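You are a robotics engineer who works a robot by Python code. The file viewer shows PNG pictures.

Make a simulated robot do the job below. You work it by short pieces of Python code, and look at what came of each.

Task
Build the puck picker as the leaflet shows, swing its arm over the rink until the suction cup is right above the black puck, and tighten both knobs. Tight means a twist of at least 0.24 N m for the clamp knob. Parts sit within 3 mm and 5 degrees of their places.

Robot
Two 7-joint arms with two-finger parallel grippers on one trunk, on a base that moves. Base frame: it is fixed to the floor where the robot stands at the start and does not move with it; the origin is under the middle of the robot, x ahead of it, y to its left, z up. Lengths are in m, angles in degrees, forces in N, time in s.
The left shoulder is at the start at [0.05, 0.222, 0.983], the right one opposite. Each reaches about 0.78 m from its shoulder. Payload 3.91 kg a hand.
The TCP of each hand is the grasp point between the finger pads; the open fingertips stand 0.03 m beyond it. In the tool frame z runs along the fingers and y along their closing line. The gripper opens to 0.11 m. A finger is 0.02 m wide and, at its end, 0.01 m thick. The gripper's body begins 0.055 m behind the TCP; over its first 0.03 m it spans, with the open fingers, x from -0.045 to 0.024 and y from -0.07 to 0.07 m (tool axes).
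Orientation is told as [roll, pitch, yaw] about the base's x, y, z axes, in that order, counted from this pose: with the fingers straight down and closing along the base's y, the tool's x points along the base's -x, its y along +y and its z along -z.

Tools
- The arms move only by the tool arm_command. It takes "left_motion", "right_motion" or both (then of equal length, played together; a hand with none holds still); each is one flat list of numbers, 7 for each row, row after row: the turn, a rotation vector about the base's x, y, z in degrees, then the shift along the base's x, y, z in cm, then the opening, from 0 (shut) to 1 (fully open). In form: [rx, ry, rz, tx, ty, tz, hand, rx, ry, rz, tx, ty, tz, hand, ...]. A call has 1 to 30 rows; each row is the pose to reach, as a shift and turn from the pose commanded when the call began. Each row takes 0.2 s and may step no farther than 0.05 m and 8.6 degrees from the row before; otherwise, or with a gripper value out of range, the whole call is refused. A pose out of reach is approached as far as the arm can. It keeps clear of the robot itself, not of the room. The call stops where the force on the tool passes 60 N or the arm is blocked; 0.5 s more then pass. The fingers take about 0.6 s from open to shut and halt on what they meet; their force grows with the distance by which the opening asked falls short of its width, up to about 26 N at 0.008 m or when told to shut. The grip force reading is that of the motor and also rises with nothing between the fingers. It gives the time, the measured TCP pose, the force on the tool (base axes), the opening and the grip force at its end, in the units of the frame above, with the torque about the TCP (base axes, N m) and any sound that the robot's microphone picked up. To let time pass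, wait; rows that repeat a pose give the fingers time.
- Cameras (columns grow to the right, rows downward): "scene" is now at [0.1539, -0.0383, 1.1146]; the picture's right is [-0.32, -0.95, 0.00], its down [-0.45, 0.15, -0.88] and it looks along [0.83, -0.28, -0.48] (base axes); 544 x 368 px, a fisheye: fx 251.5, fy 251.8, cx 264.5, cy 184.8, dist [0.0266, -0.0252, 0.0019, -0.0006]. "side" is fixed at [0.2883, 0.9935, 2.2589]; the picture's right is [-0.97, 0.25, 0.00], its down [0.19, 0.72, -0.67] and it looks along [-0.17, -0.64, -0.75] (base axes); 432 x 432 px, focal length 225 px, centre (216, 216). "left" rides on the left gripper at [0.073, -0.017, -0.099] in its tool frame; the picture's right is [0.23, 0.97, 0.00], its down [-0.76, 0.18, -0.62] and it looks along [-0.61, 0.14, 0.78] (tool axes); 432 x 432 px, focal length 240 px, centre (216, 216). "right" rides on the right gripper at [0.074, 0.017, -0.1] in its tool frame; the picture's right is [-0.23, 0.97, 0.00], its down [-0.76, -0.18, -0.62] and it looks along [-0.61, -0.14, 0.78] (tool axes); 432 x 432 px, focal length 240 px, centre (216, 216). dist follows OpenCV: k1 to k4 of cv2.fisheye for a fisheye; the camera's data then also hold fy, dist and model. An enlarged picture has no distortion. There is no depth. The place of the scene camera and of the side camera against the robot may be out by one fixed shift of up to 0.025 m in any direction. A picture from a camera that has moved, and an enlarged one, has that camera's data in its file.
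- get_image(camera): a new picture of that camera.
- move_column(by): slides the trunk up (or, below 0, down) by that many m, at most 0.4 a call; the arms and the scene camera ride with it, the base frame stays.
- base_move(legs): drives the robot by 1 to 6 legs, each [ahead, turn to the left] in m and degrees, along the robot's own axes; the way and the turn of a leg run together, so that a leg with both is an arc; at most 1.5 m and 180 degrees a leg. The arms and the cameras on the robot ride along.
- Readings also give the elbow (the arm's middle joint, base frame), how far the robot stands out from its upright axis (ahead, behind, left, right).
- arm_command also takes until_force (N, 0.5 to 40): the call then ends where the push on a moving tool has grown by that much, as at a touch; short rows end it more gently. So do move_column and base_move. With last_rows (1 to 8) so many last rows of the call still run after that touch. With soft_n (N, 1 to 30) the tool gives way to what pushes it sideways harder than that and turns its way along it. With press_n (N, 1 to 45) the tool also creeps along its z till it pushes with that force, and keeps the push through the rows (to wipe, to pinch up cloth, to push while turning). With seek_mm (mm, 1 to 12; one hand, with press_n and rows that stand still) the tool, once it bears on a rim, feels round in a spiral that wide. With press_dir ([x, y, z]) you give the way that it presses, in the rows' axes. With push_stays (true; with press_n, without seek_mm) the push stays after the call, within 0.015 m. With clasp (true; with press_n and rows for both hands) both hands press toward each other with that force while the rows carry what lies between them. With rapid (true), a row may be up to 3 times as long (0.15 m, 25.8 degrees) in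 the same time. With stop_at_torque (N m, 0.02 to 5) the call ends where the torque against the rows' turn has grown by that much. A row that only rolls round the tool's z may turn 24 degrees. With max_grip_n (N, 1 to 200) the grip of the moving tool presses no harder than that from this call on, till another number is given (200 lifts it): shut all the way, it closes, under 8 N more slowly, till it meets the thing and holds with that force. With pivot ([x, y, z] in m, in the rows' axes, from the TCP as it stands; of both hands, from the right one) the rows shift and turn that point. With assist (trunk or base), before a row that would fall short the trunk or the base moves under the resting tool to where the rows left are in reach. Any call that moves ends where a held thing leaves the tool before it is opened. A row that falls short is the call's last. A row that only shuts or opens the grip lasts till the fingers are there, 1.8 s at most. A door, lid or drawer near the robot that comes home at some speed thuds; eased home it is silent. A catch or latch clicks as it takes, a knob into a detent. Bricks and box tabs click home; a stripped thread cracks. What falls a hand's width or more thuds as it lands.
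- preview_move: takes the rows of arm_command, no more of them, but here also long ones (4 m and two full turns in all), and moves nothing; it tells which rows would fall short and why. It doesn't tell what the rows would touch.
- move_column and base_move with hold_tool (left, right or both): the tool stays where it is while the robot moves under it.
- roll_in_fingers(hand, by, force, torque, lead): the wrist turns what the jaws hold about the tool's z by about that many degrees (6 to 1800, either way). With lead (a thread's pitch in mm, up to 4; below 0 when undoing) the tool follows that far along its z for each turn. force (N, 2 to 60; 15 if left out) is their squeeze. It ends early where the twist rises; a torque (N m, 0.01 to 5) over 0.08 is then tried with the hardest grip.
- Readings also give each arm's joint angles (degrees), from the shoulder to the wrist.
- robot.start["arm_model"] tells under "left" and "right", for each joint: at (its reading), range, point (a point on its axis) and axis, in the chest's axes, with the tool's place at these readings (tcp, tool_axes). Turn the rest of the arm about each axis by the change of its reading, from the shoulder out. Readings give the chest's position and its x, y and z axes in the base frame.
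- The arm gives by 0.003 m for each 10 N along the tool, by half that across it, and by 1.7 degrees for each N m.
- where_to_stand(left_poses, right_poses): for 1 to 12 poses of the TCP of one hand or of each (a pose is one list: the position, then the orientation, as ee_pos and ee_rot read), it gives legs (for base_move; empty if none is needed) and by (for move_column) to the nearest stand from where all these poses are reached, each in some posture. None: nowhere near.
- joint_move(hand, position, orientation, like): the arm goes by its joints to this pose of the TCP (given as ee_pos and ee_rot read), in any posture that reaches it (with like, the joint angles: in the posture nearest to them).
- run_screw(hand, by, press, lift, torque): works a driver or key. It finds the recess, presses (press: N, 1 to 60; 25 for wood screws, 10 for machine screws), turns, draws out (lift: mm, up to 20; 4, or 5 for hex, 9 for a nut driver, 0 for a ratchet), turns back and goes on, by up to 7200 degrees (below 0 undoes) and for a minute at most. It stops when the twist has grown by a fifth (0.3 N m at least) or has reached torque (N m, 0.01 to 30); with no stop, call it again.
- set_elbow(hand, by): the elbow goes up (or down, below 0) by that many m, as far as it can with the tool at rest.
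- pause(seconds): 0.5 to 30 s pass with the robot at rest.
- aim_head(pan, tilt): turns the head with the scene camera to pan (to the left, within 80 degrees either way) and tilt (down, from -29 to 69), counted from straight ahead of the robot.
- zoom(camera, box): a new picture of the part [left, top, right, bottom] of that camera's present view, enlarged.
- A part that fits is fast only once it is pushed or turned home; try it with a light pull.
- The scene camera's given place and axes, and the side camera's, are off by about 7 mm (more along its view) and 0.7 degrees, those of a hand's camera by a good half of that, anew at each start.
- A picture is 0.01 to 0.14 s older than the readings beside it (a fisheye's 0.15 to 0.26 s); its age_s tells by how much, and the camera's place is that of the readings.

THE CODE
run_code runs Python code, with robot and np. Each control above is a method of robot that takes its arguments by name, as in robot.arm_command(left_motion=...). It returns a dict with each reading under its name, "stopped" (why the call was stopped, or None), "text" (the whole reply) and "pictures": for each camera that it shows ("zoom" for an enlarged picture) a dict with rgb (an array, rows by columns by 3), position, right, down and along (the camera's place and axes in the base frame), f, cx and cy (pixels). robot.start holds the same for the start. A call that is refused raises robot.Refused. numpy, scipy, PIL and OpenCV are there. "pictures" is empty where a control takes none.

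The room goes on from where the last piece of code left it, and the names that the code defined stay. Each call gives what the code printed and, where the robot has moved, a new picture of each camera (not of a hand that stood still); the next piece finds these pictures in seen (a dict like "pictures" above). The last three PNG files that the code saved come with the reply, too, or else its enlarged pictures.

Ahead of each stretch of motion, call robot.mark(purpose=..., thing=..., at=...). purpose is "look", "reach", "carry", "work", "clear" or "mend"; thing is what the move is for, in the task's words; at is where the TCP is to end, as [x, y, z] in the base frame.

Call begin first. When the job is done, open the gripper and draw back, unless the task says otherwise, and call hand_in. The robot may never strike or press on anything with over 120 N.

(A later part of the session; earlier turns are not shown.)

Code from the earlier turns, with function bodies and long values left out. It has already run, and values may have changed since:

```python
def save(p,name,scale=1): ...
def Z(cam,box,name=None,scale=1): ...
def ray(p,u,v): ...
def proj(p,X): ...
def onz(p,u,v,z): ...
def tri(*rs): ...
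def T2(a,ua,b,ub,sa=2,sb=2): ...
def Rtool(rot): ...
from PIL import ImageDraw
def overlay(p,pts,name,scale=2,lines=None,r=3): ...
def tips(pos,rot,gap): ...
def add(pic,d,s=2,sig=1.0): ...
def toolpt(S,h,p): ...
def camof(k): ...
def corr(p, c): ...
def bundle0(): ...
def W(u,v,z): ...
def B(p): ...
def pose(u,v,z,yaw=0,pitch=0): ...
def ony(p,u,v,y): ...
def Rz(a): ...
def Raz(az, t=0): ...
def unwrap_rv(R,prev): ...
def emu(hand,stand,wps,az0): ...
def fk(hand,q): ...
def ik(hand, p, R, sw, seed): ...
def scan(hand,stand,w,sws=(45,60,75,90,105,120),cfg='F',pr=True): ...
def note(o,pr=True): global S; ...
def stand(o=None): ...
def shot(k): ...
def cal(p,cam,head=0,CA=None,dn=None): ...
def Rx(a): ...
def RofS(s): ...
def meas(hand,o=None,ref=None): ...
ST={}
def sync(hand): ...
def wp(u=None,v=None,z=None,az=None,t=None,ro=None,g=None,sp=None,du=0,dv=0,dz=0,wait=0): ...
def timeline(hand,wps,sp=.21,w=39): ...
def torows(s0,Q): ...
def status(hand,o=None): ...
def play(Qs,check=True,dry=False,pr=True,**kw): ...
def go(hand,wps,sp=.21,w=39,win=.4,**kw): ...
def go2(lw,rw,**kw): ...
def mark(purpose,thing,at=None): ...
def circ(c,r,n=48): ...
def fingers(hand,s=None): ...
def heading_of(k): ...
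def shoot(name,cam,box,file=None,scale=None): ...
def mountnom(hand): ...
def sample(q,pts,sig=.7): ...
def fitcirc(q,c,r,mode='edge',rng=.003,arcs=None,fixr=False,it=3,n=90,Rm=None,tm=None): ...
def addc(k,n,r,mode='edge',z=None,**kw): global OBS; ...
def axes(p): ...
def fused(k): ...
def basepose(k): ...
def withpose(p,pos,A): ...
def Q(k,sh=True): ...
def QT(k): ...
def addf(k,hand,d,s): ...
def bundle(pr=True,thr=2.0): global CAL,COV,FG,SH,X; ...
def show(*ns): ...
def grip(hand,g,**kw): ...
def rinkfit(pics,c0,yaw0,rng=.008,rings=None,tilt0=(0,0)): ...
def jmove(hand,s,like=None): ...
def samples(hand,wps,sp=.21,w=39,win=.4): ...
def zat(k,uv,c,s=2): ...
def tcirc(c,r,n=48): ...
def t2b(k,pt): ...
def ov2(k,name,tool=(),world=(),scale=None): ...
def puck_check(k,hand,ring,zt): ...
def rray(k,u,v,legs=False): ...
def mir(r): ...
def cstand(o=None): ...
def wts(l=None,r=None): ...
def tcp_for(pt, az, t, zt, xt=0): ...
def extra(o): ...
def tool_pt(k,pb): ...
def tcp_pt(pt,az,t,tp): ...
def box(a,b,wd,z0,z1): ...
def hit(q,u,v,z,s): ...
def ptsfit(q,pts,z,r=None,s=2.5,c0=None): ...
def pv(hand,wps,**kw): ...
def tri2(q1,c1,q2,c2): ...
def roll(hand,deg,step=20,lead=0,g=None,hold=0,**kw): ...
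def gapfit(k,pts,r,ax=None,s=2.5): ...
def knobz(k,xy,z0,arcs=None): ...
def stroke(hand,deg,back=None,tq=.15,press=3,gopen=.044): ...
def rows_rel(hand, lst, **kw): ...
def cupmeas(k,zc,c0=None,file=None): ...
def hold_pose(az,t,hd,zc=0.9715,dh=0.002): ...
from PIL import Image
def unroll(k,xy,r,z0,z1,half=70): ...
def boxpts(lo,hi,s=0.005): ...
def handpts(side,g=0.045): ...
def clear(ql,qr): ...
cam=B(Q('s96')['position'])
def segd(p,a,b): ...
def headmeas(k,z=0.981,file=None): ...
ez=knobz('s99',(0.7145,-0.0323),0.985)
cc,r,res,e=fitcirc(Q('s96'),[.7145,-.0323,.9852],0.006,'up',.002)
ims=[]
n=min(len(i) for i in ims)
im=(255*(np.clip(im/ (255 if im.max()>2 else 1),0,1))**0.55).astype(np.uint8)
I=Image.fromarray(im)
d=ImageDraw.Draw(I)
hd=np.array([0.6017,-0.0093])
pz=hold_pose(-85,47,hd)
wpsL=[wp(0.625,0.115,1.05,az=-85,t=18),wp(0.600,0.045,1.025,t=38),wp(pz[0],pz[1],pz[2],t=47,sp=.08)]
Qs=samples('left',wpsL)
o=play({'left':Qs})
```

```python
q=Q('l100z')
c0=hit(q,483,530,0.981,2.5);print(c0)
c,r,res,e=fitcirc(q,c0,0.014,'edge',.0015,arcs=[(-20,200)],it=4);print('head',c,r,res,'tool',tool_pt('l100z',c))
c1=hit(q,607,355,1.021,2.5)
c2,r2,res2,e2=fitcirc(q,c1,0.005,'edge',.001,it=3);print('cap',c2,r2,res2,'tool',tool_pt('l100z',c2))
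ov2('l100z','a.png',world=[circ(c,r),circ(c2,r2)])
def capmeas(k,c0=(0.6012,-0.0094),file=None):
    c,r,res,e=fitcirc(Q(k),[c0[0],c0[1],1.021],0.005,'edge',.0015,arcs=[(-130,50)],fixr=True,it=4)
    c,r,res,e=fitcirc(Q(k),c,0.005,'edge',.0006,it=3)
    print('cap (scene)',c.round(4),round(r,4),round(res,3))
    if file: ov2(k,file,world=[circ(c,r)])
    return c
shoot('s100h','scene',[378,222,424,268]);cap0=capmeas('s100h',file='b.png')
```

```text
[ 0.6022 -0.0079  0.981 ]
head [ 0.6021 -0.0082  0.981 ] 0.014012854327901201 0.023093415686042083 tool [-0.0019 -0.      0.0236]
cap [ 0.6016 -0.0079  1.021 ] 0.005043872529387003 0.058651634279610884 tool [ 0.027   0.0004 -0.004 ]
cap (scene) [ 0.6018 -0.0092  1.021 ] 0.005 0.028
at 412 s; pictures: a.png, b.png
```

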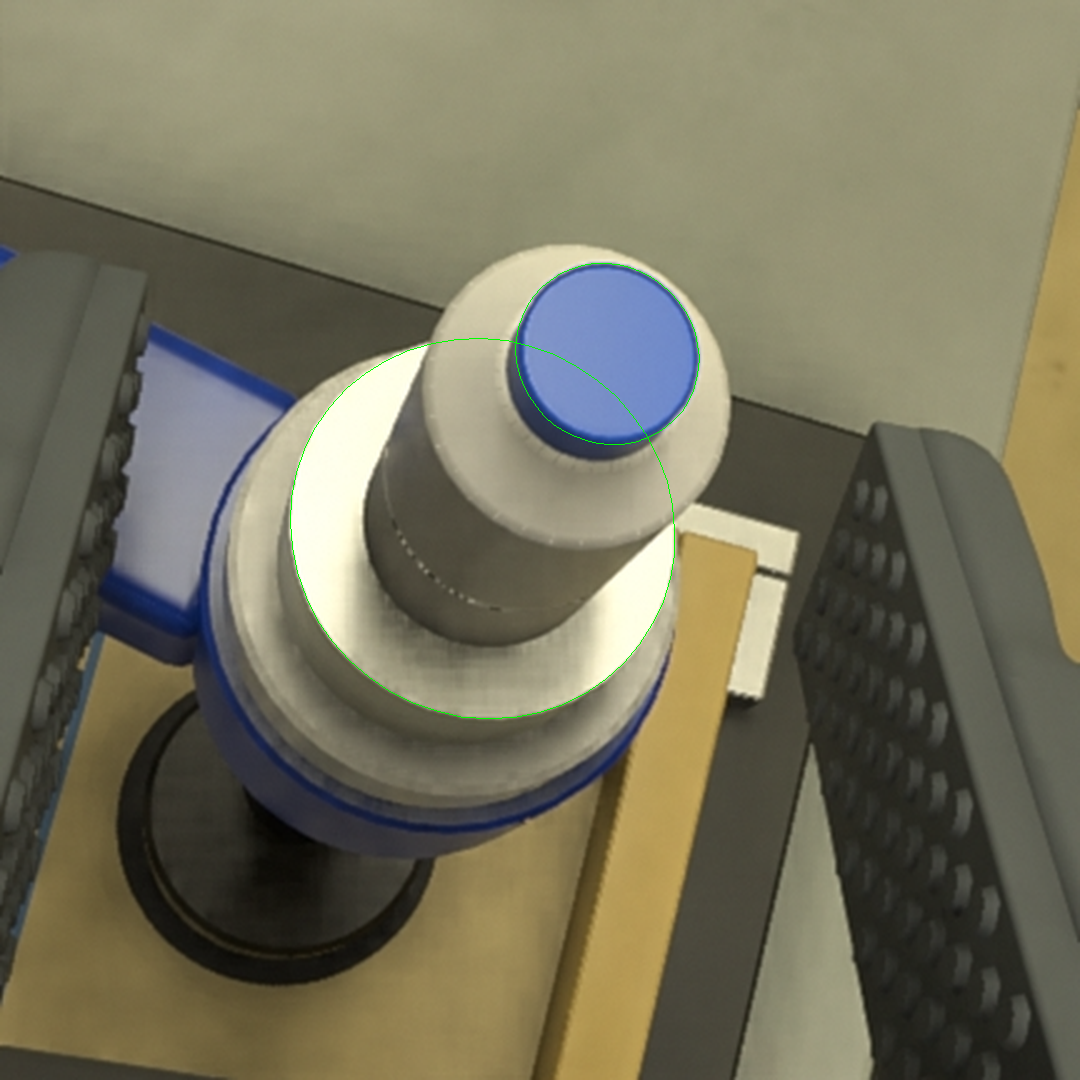

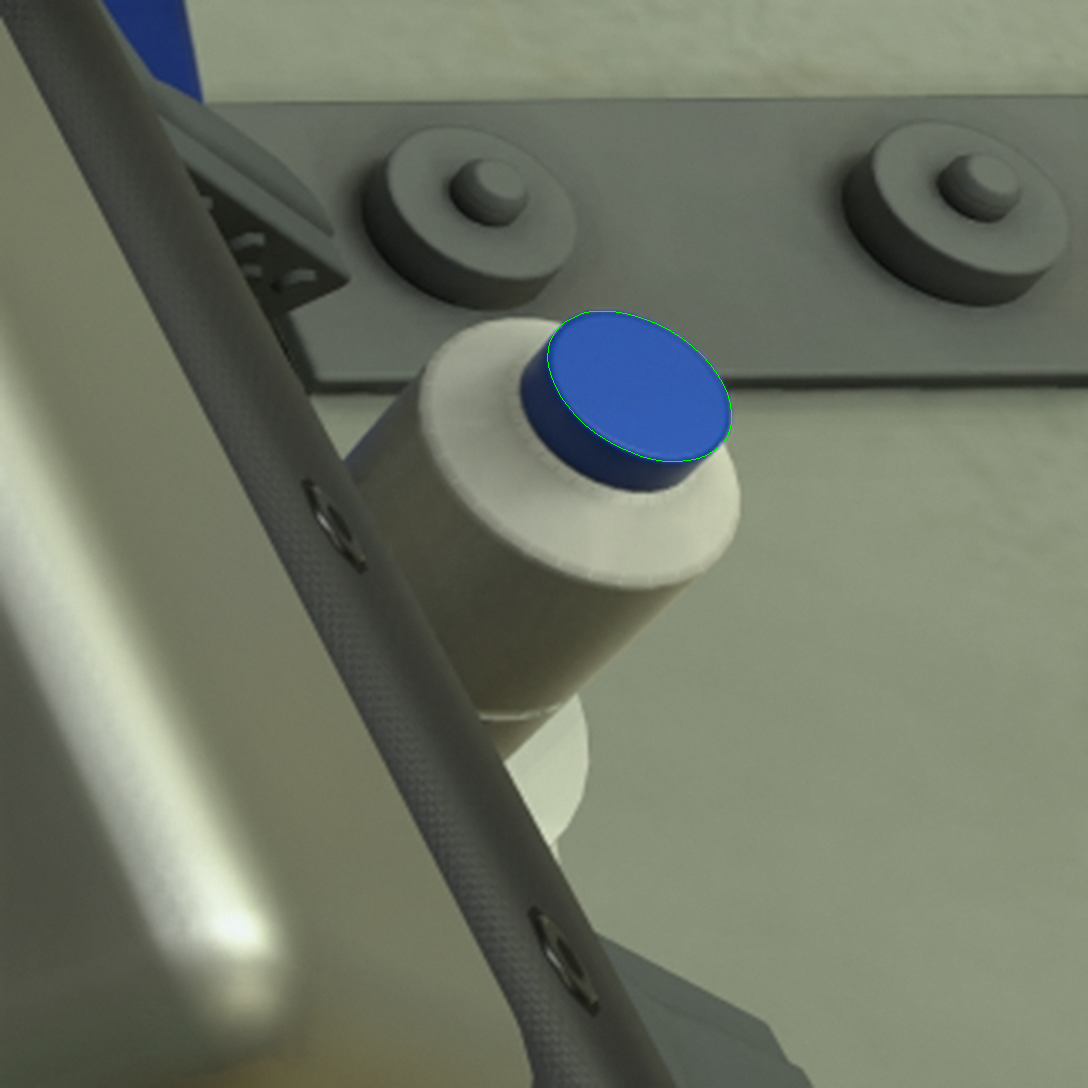

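```python
mark('mend','suction cup over the black puck',(pz[0]+0.0009,pz[1]+0.0042,pz[2]+0.001))
grip('left',0,max_grip_n=10)
shoot('s101h','scene',[378,222,424,268]);cap1=capmeas('s101h')
o=go('left',[wp(du=0.0009,dv=0.0042,dz=0.001,sp=.015)]);status('right')
shoot('s102h','scene',[378,222,424,268]);cap2=capmeas('s102h',c0=(cap1[0]+.0014,cap1[1]+.0035),file='a.png')
shoot('l102z','left',[160,130,280,250],file='b.png')
```

```text
left t 413.8 at [0.5999 0.0082 0.9992] [-85.   46.7   0.3] err [-0.3  0.5  1.3] gap 0.0271 gripF 9.5 F [ 0.1  0.6 -0.7] M [ 0.01 -0.03  0.  ] 
   q [92.0, 27.3, -86.0, 139.7, -122.5, 61.7, 56.1] elbow [0.764 0.371 1.119] chest z 1.108
cap (scene) [ 0.6018 -0.0094  1.021 ] 0.005 0.023
left t 414.9 at [0.6012 0.0119 1.0001] [-85.   46.7   0.2] err [ 0.1 -0.   1.2] gap 0.0271 gripF 9.2 F [-0.4  0.4  0.3] M [-0.03  0.08  0.02] 
   q [92.0, 28.3, -85.9, 140.2, -122.0, 61.3, 55.5] elbow [0.763 0.38  1.119] chest z 1.108
right t 414.9 at [ 0.7146 -0.0302  0.9993] [-42.4  -0.9  -0.2] err [0.2 0.1 0.1] gap 0.0326 gripF 26.7 F [-0.1  0.2 -0.5] M [ 0.19 -0.21 -0.03] 
   q [98.3, 25.1, -84.7, 100.2, -80.0, 97.4, 99.4] elbow [ 0.544 -0.263  1.152] chest z 1.108
cap (scene) [ 0.6029 -0.0062  1.021 ] 0.005 0.02
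at 415 s; pictures: scene, left, side, a.png, b.png
```

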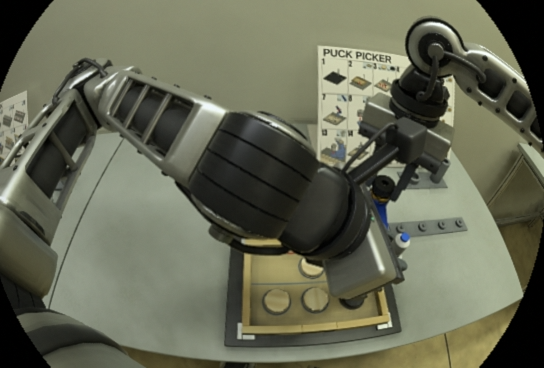

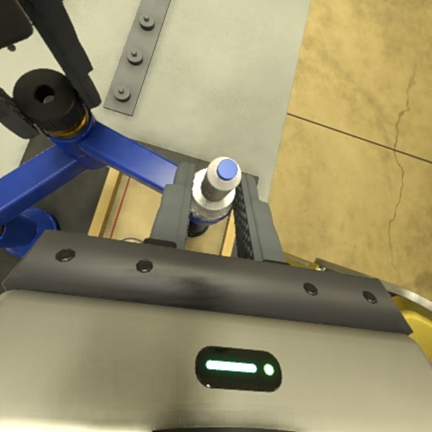

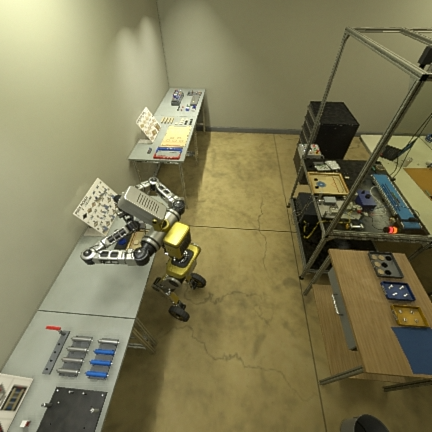

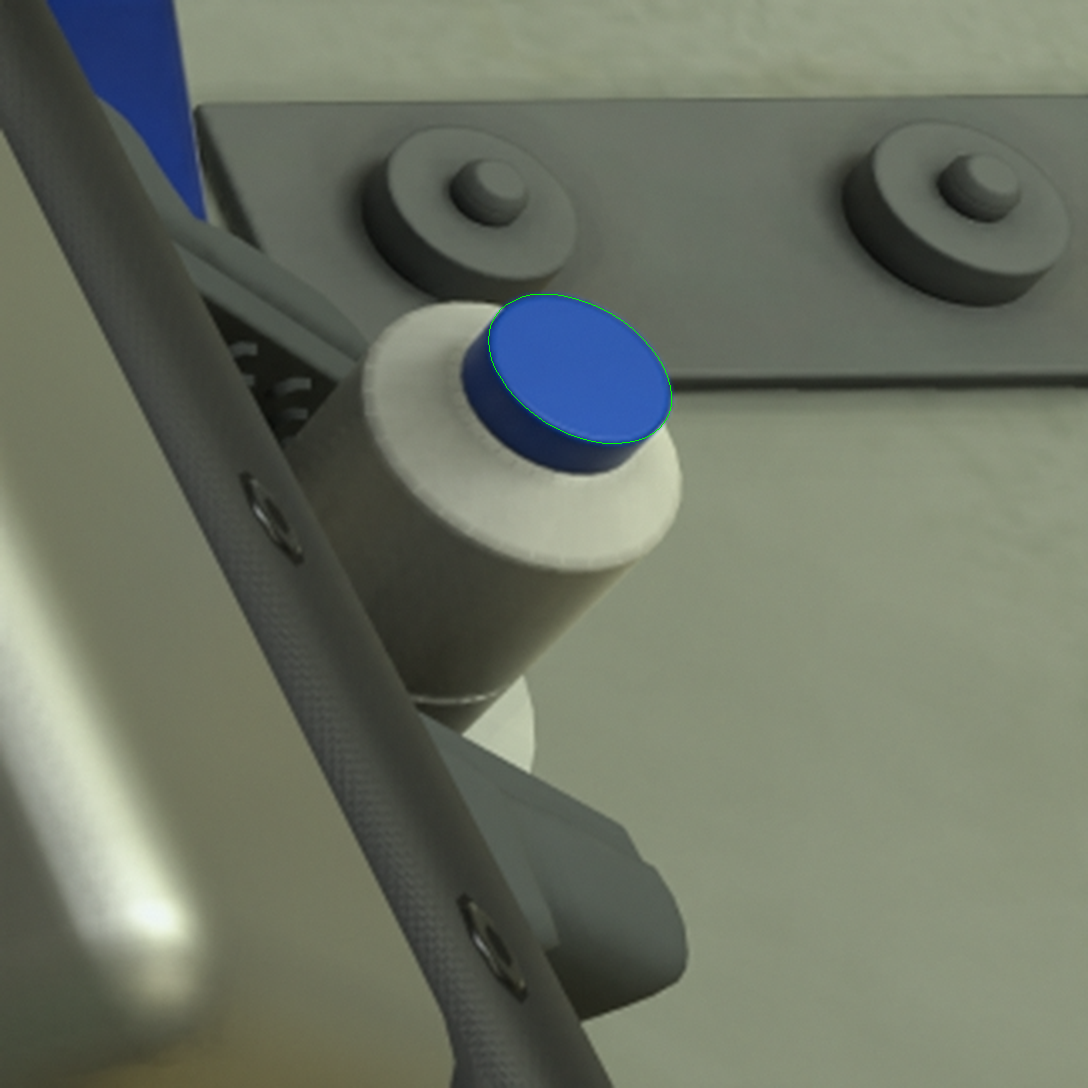

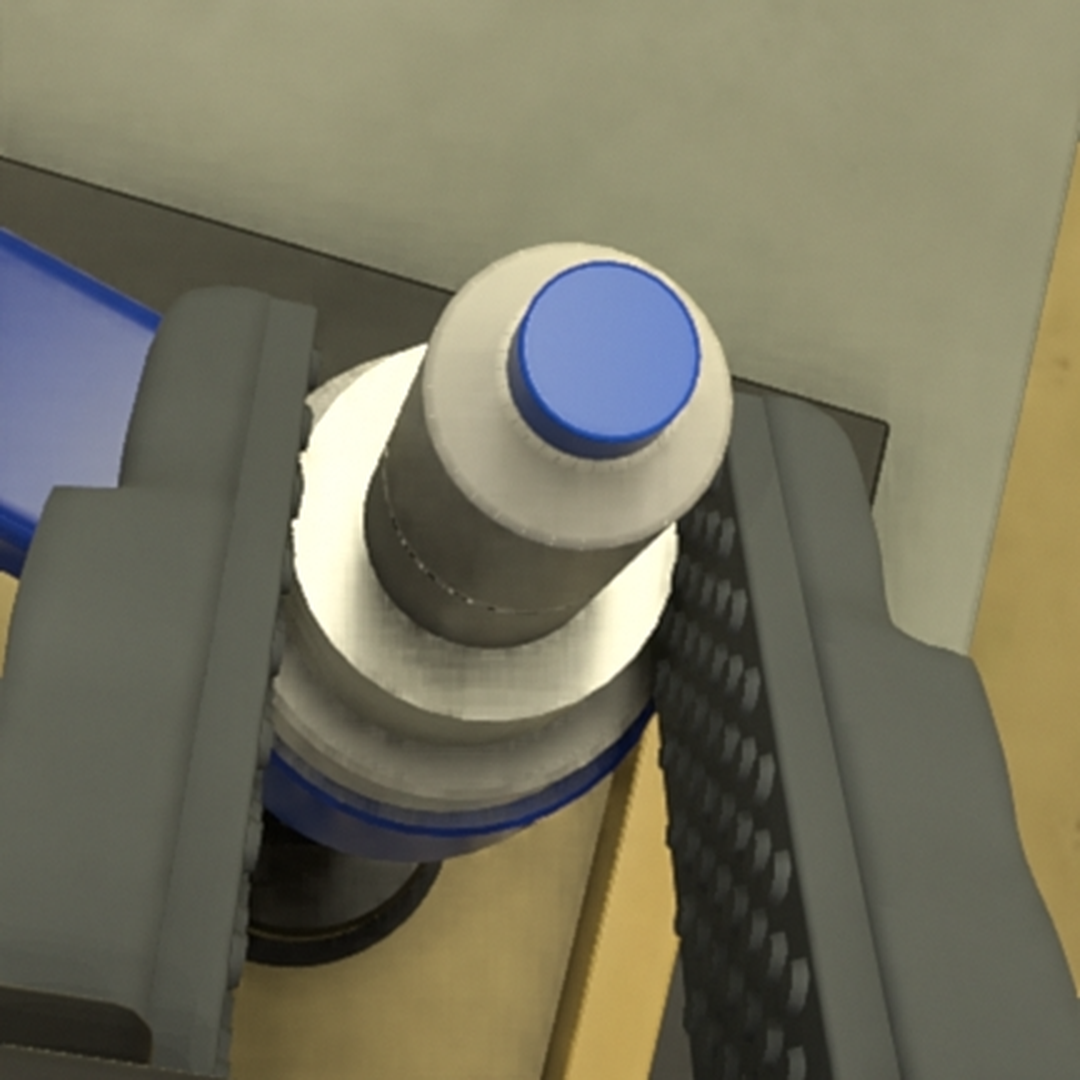

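```python
mark('work','elbow knob',(0.7135,-0.032,0.999))
o=roll('right',27,step=5.5,lead=0.0015,stop_at_torque=0.33);status('left')
print(ST['right'], o['right_moment'])
shoot('s103h','scene',[378,222,424,268]);cap3=capmeas('s103h',c0=cap2)
```

```text
right t 416.2 at [ 0.7146 -0.0301  0.999 ] [-69.3  -0.6  -0.5] err [0. 0. 0.] gap 0.0326 gripF 25.8 F [-0.7  0.2 -0.1] M [-0.08 -0.29  0.03] 
   q [99.4, 25.2, -86.0, 100.4, -79.5, 96.3, 126.1] elbow [ 0.542 -0.259  1.155] chest z 1.108
left t 416.2 at [0.6012 0.012  1.0002] [-85.   46.7   0.2] err [0.1 0.1 1.3] gap 0.0271 gripF 9.5 F [-2.  -0.8  0.9] M [0.02 0.08 0.01] 
   q [92.0, 28.4, -85.9, 140.2, -122.0, 61.4, 55.5] elbow [0.763 0.38  1.119] chest z 1.108
[  0.7146  -0.0301   0.999  -69.3     -0.6     -0.5      0.    ] [-0.17, -0.25, 0.03]
cap (scene) [ 0.6033 -0.0056  1.021 ] 0.005 0.022
at 416 s; pictures: scene, right, side, 732_zoom.png
```

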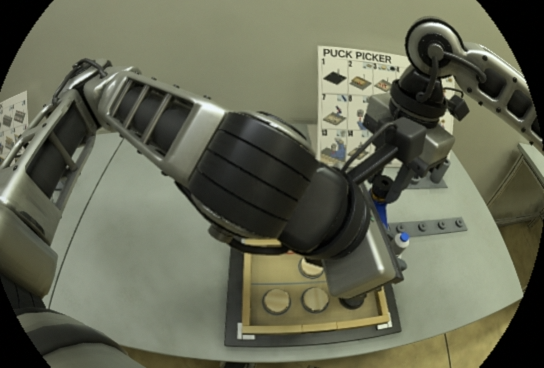

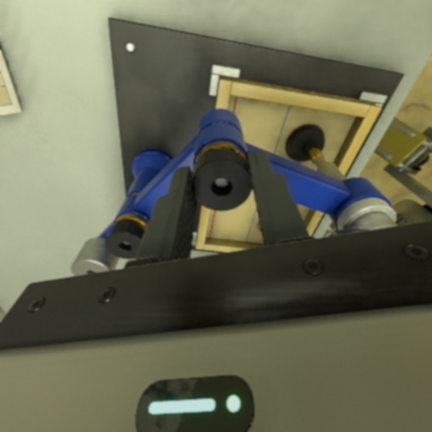

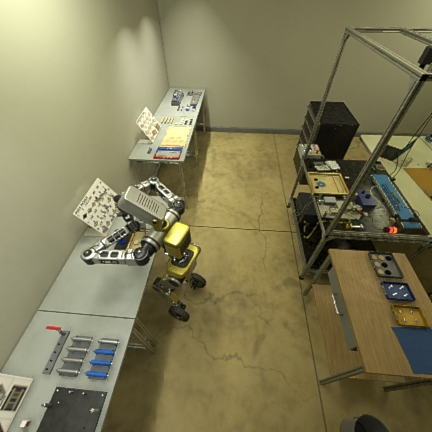

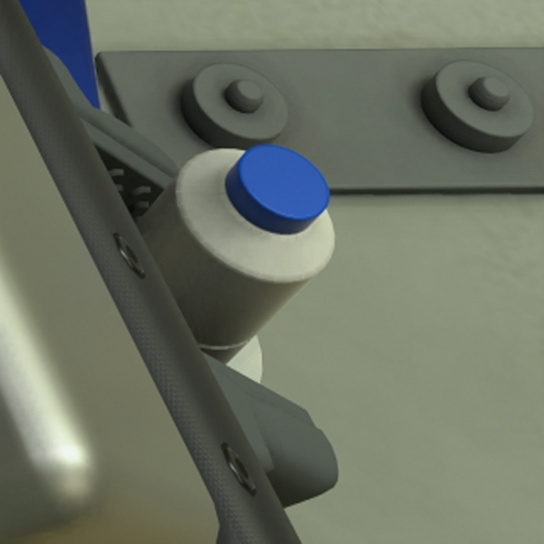

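```python
shoot('r103','right',[280,115,340,175],file='a.png')
q=Q('r103');print(B(q['position']))
print('top lean deg',np.degrees(-RofS(ST['right'])[:2,2]))
pk,r,res,e=fitcirc(q,[0.6044,-0.0047,0.8264],0.019,'edge',.002,arcs=[(-60,120)],fixr=True,it=4);print(pk,r,res)
ov2('r103','a.png',world=[circ([0.6044,-0.0047,0.8264],.019),circ([0.6044,-0.0047,0.831],.0087)])
```

```text
[ 0.7264 -0.101   1.0986]
top lean deg [ 0.6798 -0.3845]
[ 0.6071 -0.006   0.8264] 0.019 0.31597637939428935
at 416 s; pictures: a.png
```

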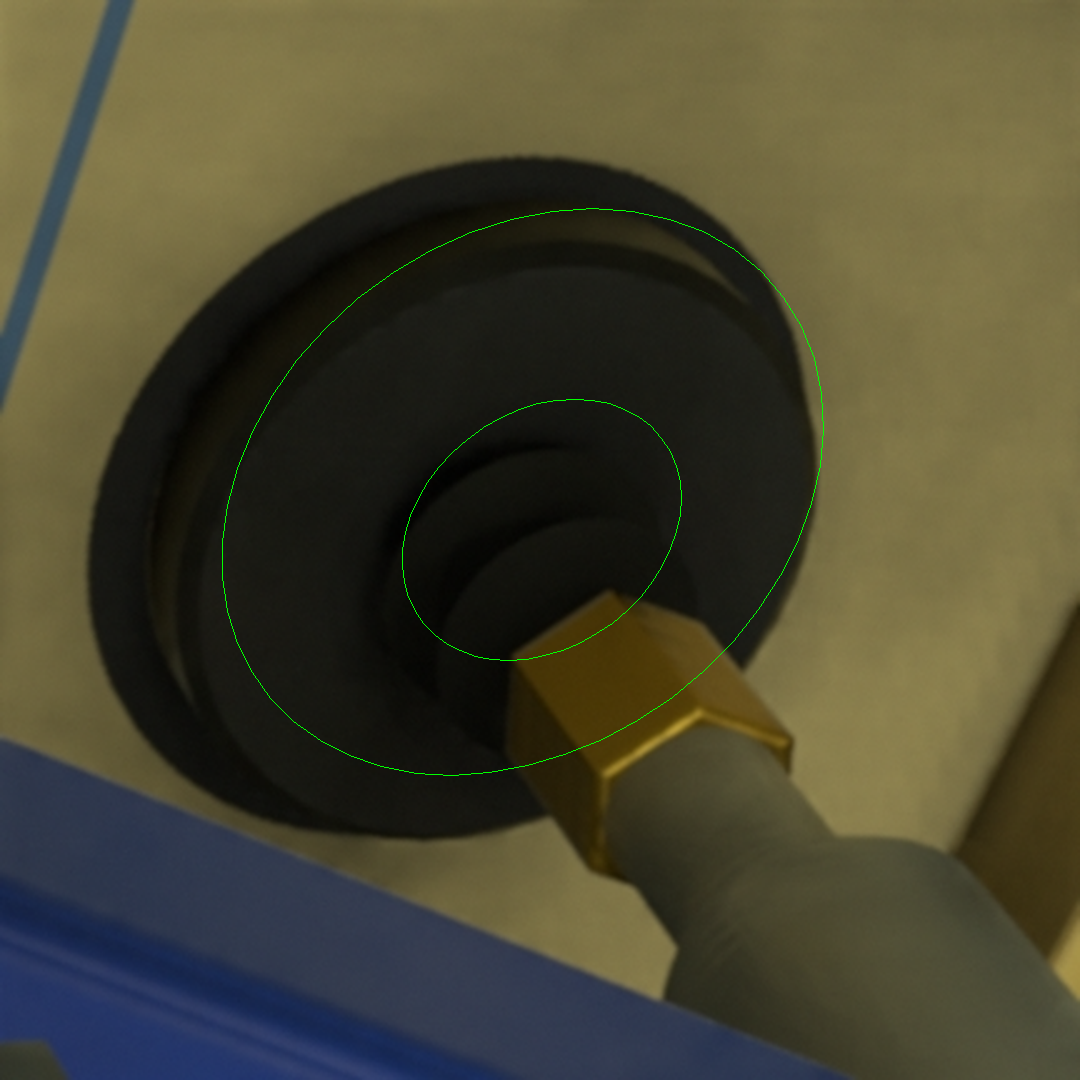

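```python
def rstate(az,L=(-0.2,-0.4)):
    a=np.radians(az);L=np.array(L)
    return -(L@[np.cos(a),np.sin(a)]),L@[np.sin(a),-np.cos(a)]
def restroke(deg=55,az0=-15,fix=False,step=6,tq=0.33):
    grip('right',0.042,pr=False);sync('right')
    if fix:
        print('free lean',np.degrees(-RofS(ST['right'])[:2,2]),ST['right'])
        t_,ro_=rstate(az0);s0=ST['right'].copy();s1=s0.copy();s1[3:6]=az0,t_,ro_
        s1[:3]+=0.02*(RofS(s0)[:,2]-RofS(s1)[:,2])
        n=int(np.ceil(abs(s1[3]-s0[3])/8.3))
        play({'right':np.array([s0+(s1-s0)*i/n for i in range(1,n+1)])})
    else: roll('right',-(az0-ST['right'][3]),step=19)
    grip('right',0)
    o=roll('right',deg,step=step,lead=0.0015,stop_at_torque=tq);status('left');return o
o=restroke(fix=True)
shoot('s104h','scene',[378,222,424,268]);cap4=capmeas('s104h',c0=cap3)
shoot('r104','right',[280,115,340,175],file='a.png')
```

```text
free lean [ 1.0863 -0.3461] [  0.7151  -0.0317   0.9987 -69.8     -0.7     -0.9      0.042 ]
right t 418.8 at [ 0.7138 -0.0311  0.9997] [-14.7   0.3   0.2] err [-0.8  0.6  1. ] gap 0.0418 gripF 0.0 F [-0.2  0.3  0.9] M [-0.01 -0.03 -0.01] 
   q [97.0, 25.2, -82.9, 101.3, -82.0, 98.2, 72.5] elbow [ 0.544 -0.261  1.145] chest z 1.108
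right t 419.4 at [ 0.7138 -0.0315  0.9997] [-14.8   0.4   0.1] err [-0.9  0.2  1. ] gap 0.0325 gripF 26.0 F [ 0.4 -0.9 -0.1] M [-0.05  0.02 -0.02] 
   q [97.0, 25.2, -83.0, 101.3, -82.1, 98.3, 72.5] elbow [ 0.544 -0.261  1.145] chest z 1.108
right t 421.8 at [ 0.7138 -0.0312  0.9992] [-69.9  -0.1   0.2] err [0. 0. 0.] gap 0.0324 gripF 26.0 F [ 0.2 -0.6  2.9] M [0.01 0.01 0.15] 
   q [99.6, 25.4, -86.1, 101.1, -79.9, 95.9, 127.1] elbow [ 0.542 -0.261  1.155] chest z 1.106
left t 421.8 at [0.6013 0.0122 1.0002] [-85.   46.6   0.2] err [0.2 0.3 1.3] gap 0.0271 gripF 9.1 F [-1.4  0.6  0.7] M [-0.01  0.04 -0.01] 
   q [92.2, 28.4, -85.7, 140.2, -121.7, 61.4, 55.5] elbow [0.763 0.38  1.119] chest z 1.106
cap (scene) [ 0.6034 -0.0055  1.021 ] 0.005 0.024
at 422 s; pictures: scene, side, a.png
```

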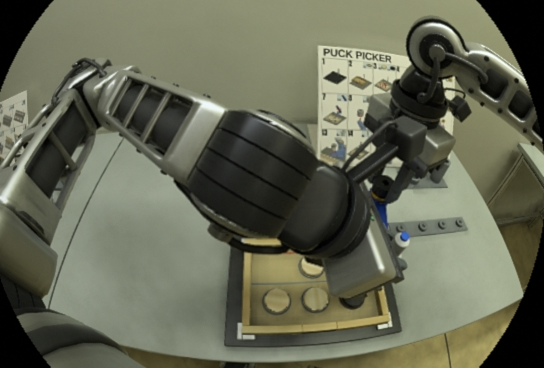

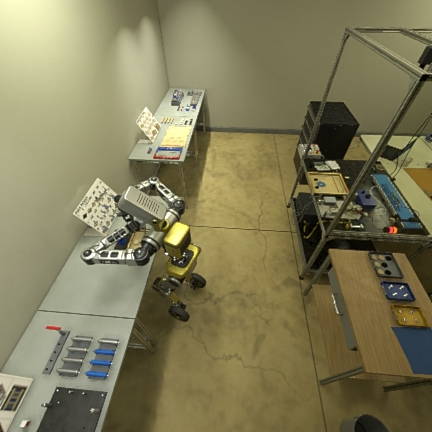

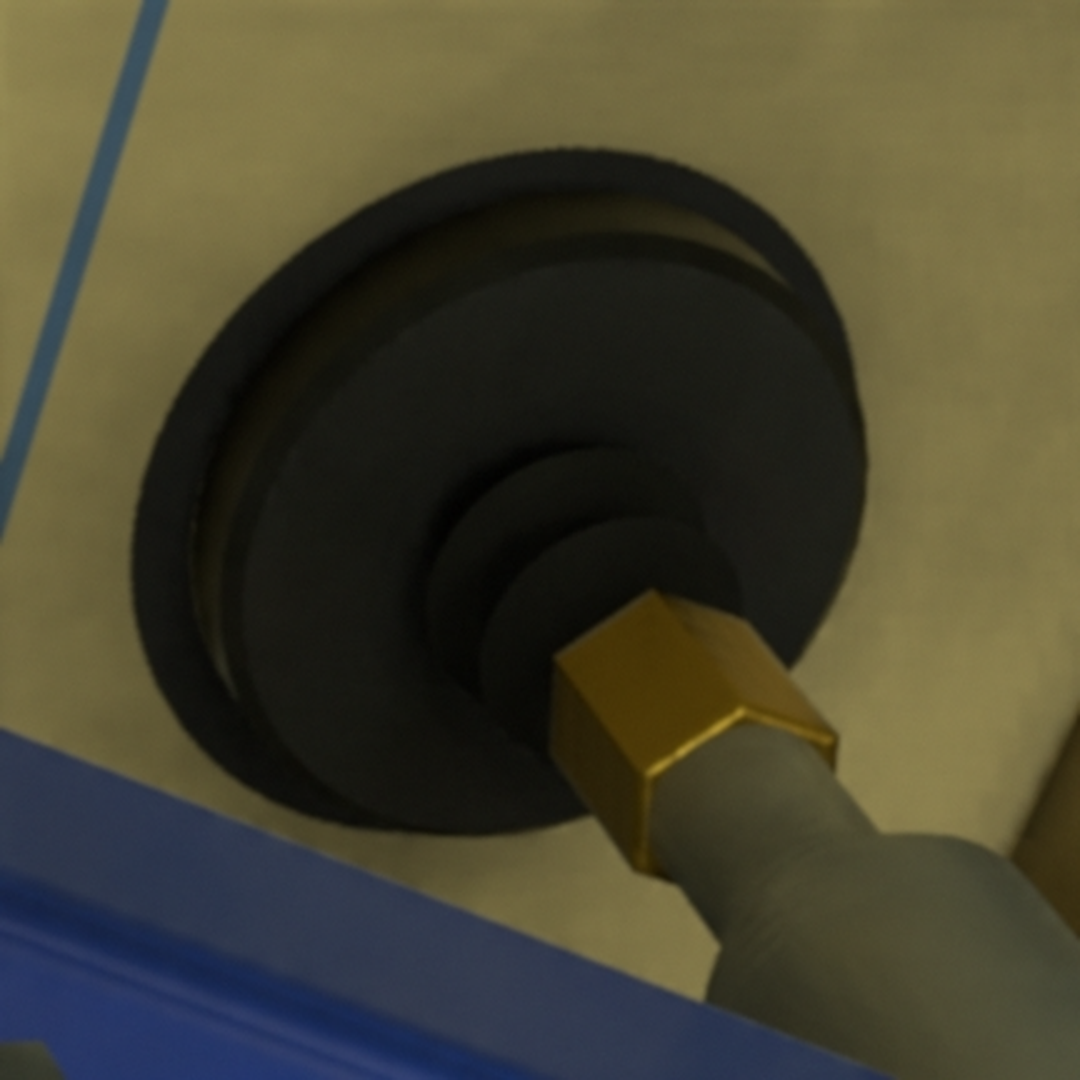

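```python
o=restroke(deg=48,az0=-20,step=4,tq=0.36)
print(o['stopped'],o['right_moment'],ST['right'])
shoot('s105h','scene',[378,222,424,268]);cap5=capmeas('s105h',c0=cap4)
```

```text
right t 423.4 at [ 0.7146 -0.0302  0.9992] [-19.5  -0.    0.2] err [0. 0. 0.] gap 0.0422 gripF 0.0 F [0.3 0.5 0.5] M [ 0.   -0.01  0.05] 
   q [97.2, 25.1, -83.3, 101.0, -81.5, 98.1, 77.3] elbow [ 0.545 -0.262  1.141] chest z 1.106
right t 423.9 at [ 0.7142 -0.0314  0.9993] [-19.7  -0.1  -0.1] err [-0.3 -1.2  0.1] gap 0.0332 gripF 26.2 F [ 0.  -1.9 -0.2] M [ 0.02 -0.02  0.02] 
   q [97.3, 25.1, -83.4, 101.0, -81.5, 98.2, 77.3] elbow [ 0.545 -0.262  1.141] chest z 1.106
right t 426.7 at [ 0.7144 -0.0308  0.9991] [-67.5  -0.4   0. ] err [0. 0. 0.] gap 0.0332 gripF 26.1 F [ 0.4  0.6 -0.5] M [0.02 0.01 0.2 ] 
   q [98.8, 25.4, -85.2, 101.1, -80.3, 96.5, 124.8] elbow [ 0.544 -0.261  1.15 ] chest z 1.106
left t 426.7 at [0.6014 0.0114 0.9996] [-85.   46.6   0.2] err [ 0.2 -0.5  0.7] gap 0.0271 gripF 8.9 F [-0.7  0.5  1. ] M [ 0.06  0.05 -0.03] 
   q [92.2, 28.3, -85.7, 140.2, -121.6, 61.5, 55.5] elbow [0.763 0.376 1.12 ] chest z 1.106
None [0.02, 0.0, 0.2] [  0.7144  -0.0308   0.9991 -67.5     -0.4      0.       0.    ]
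cap (scene) [ 0.6034 -0.0054  1.021 ] 0.005 0.02
at 427 s; pictures: scene, side, 747_zoom.png
```

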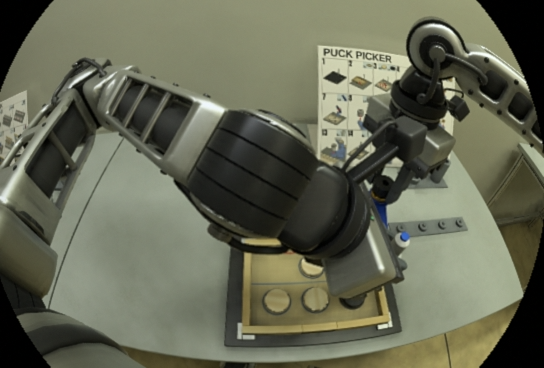

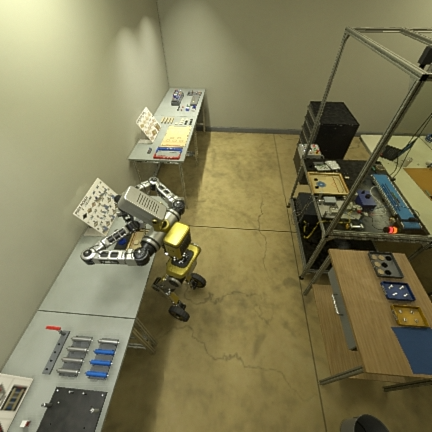

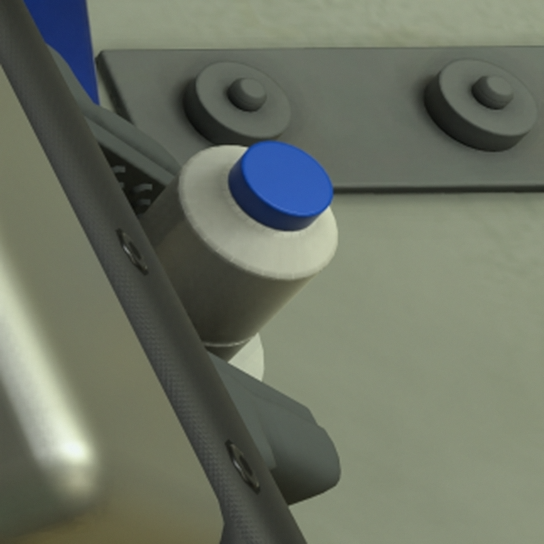

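```python
grip('right',0.042,pr=False);sync('right')
roll('right',-(-15-ST['right'][3]),step=19)
grip('right',0)
shoot('r106','right',[175,120,270,215],file='a.png')
o=roll('right',55,step=5,lead=0.0015,stop_at_torque=0.36);status('left')
print(o['stopped'],o['right_moment'],ST['right'])
shoot('r107','right',[175,120,270,215],file='b.png')
shoot('s107h','scene',[378,222,424,268]);cap6=capmeas('s107h',c0=cap5)
```

```text
right t 428.4 at [ 0.7142 -0.0313  0.9995] [-14.6   0.2   0.2] err [0. 0. 0.] gap 0.0419 gripF 0.0 F [-0.3 -0.4 -0.1] M [ 0.   -0.03  0.  ] 
   q [97.2, 25.3, -83.3, 101.3, -81.7, 98.0, 72.3] elbow [ 0.543 -0.262  1.144] chest z 1.1064
right t 429.0 at [ 0.7142 -0.0315  0.9993] [-14.7   0.2   0.2] err [-0.  -0.2 -0.2] gap 0.032 gripF 26.0 F [ 0.  -0.4  1.2] M [ 0.07  0.02 -0.03] 
   q [97.2, 25.3, -83.3, 101.4, -81.7, 98.0, 72.4] elbow [ 0.543 -0.262  1.144] chest z 1.1064
  >> stopped in row 9 (right hand): the torque grew by the amount asked; the commanded pose is now the measured one []
right t 433.2 at [ 0.7145 -0.0312  0.9993] [-51.8   0.2   0.2] err [0. 0. 0.] gap 0.032 gripF 26.2 F [ 0.9 -0.  -0.1] M [ 0.03  0.01 -0.14] 
   q [98.4, 25.3, -84.7, 101.3, -81.0, 97.0, 109.4] elbow [ 0.541 -0.262  1.147] chest z 1.1064
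left t 433.2 at [0.6016 0.0114 0.9998] [-85.   46.7   0.3] err [ 0.5 -0.5  0.9] gap 0.0272 gripF 8.8 F [-1.1 -0.5  0.8] M [-0.04  0.01 -0.01] 
   q [92.1, 28.5, -85.7, 140.4, -121.9, 61.5, 55.6] elbow [0.764 0.377 1.118] chest z 1.1064
stopped in row 9 (right hand): the torque grew by the amount asked; the commanded pose is now the measured one [0.03, 0.0, -0.14] [  0.7145  -0.0312   0.9993 -51.8      0.2      0.2      0.    ]
cap (scene) [ 0.6037 -0.0057  1.021 ] 0.005 0.022
at 433 s; pictures: scene, right, side, a.png, b.png
```

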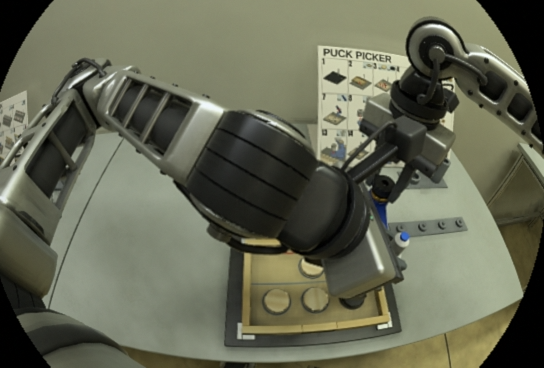

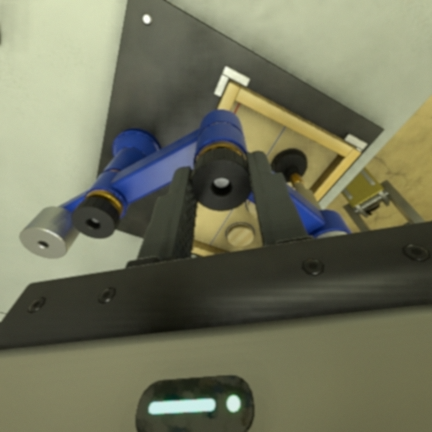

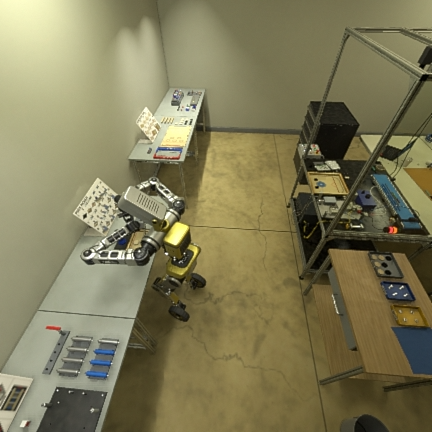

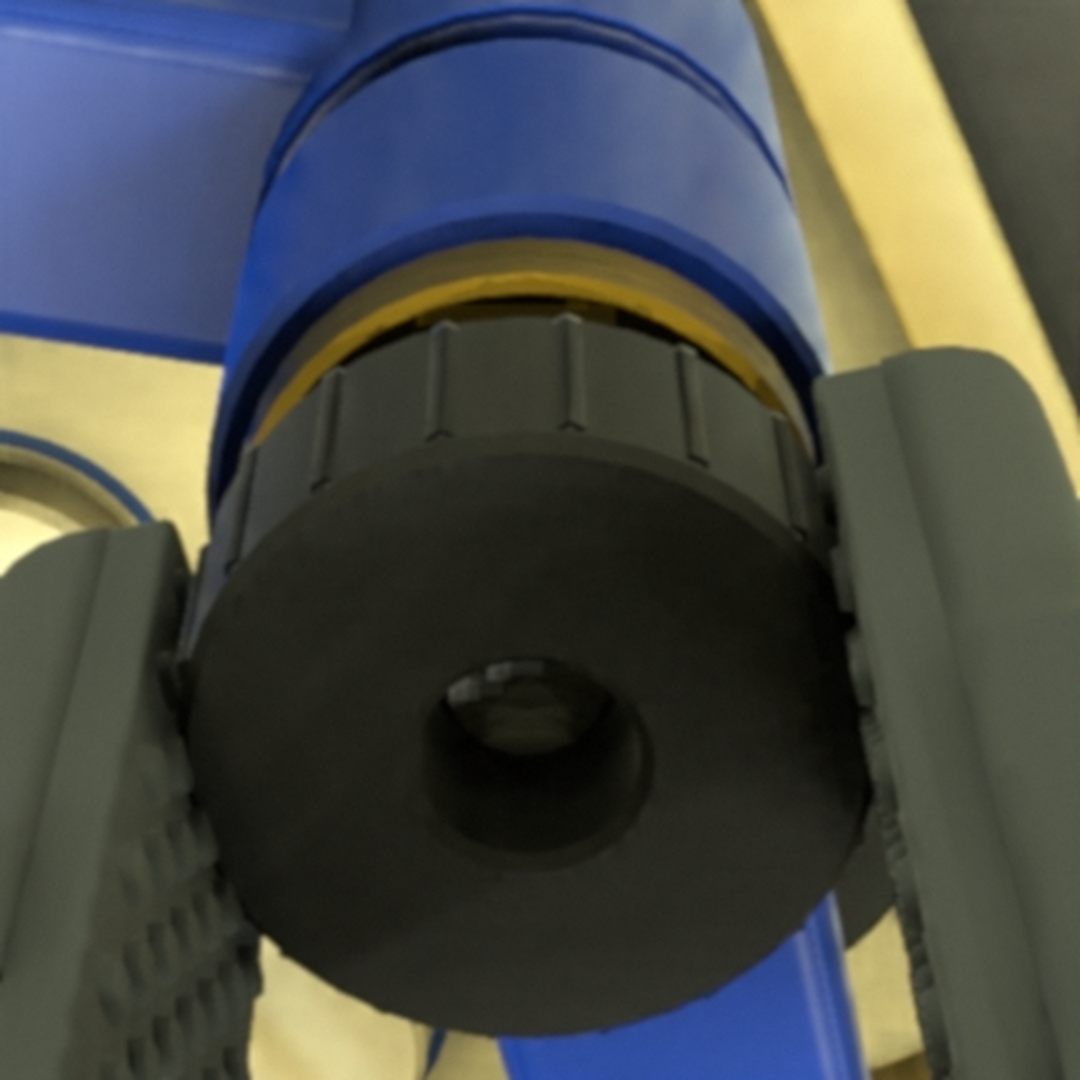

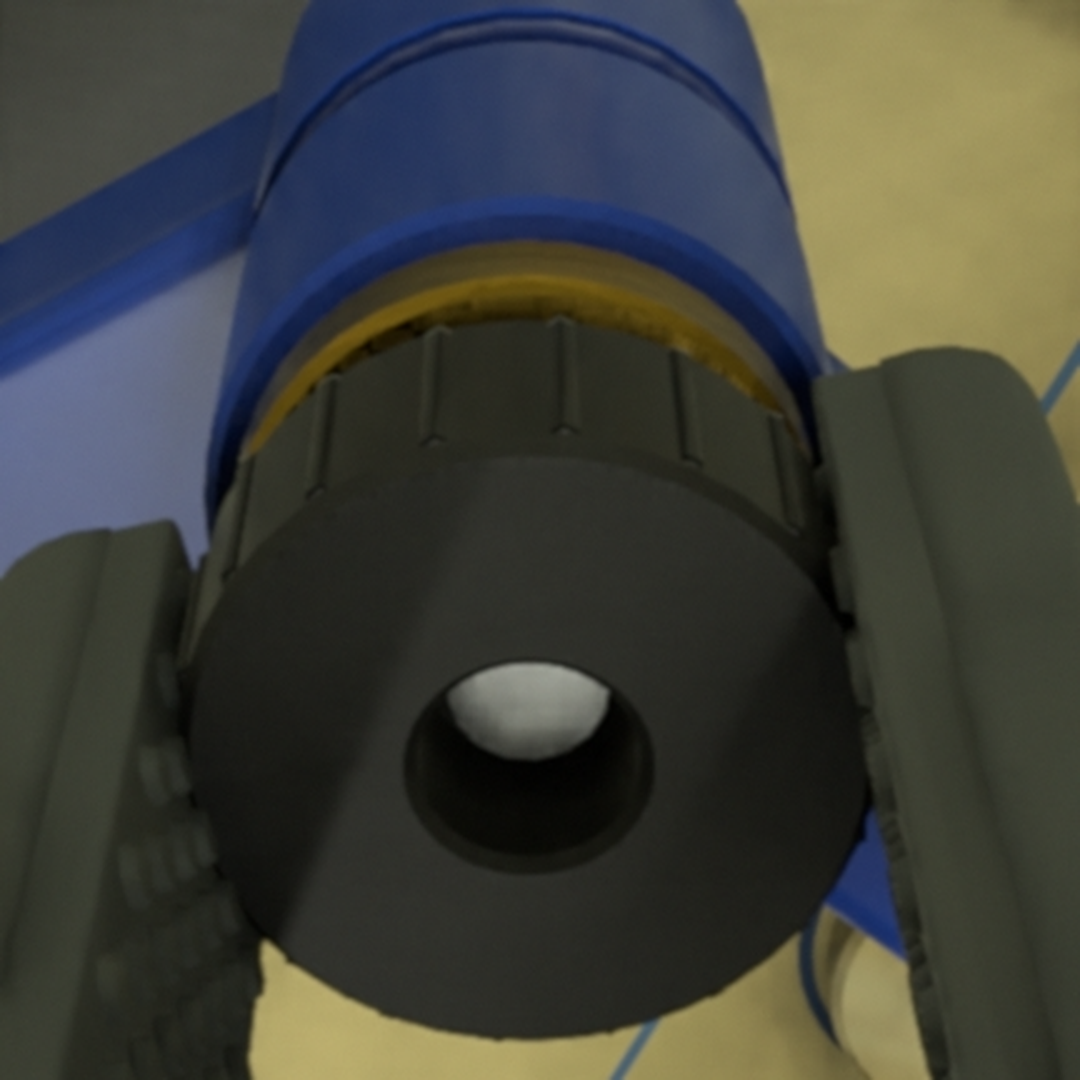

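```python
o=roll('right',17,step=3.4,lead=0.0015,stop_at_torque=0.58)
print(o['stopped'],o['right_moment'])
ms=[o['right_moment'][2]]
o=note(robot.pause(seconds=0.5));ms.append(o['right_moment'][2]);print(ms)
status('right');status('left')
shoot('r108','right',[280,115,340,175],file='a.png')
shoot('s108h','scene',[378,222,424,268]);cap7=capmeas('s108h',c0=cap6)
```

```text
right t 435.3 at [ 0.7136 -0.0308  0.9996] [-67.5   0.2   0.1] err [0. 0. 0.] gap 0.032 gripF 25.4 F [-1.1 -1.5 -0.4] M [-0.01 -0.01  0.43] 
   q [98.9, 25.3, -85.4, 101.3, -80.6, 96.6, 125.0] elbow [ 0.541 -0.26   1.151] chest z 1.1064
None [-0.01, -0.01, 0.43]
[0.43, 0.26]
right t 435.8 at [ 0.7137 -0.0309  0.9995] [-67.7   0.2   0.2] err [ 0.1 -0.1 -0.1] gap 0.0319 gripF 25.9 F [ 1.2 -1.5 -0.5] M [ 0.03 -0.01  0.26] 
   q [98.9, 25.3, -85.4, 101.3, -80.6, 96.6, 125.2] elbow [ 0.541 -0.26   1.151] chest z 1.1064
left t 435.8 at [0.6012 0.0136 0.9996] [-85.1  46.7   0.3] err [0.1 1.7 0.7] gap 0.0272 gripF 9.6 F [-0.9  1.6 -0.9] M [ 0.1   0.05 -0.01] 
   q [92.2, 28.5, -85.7, 140.4, -121.6, 61.5, 55.5] elbow [0.764 0.377 1.118] chest z 1.1064
cap (scene) [ 0.6035 -0.0048  1.021 ] 0.005 0.021
at 436 s; pictures: scene, right, side, a.png
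```

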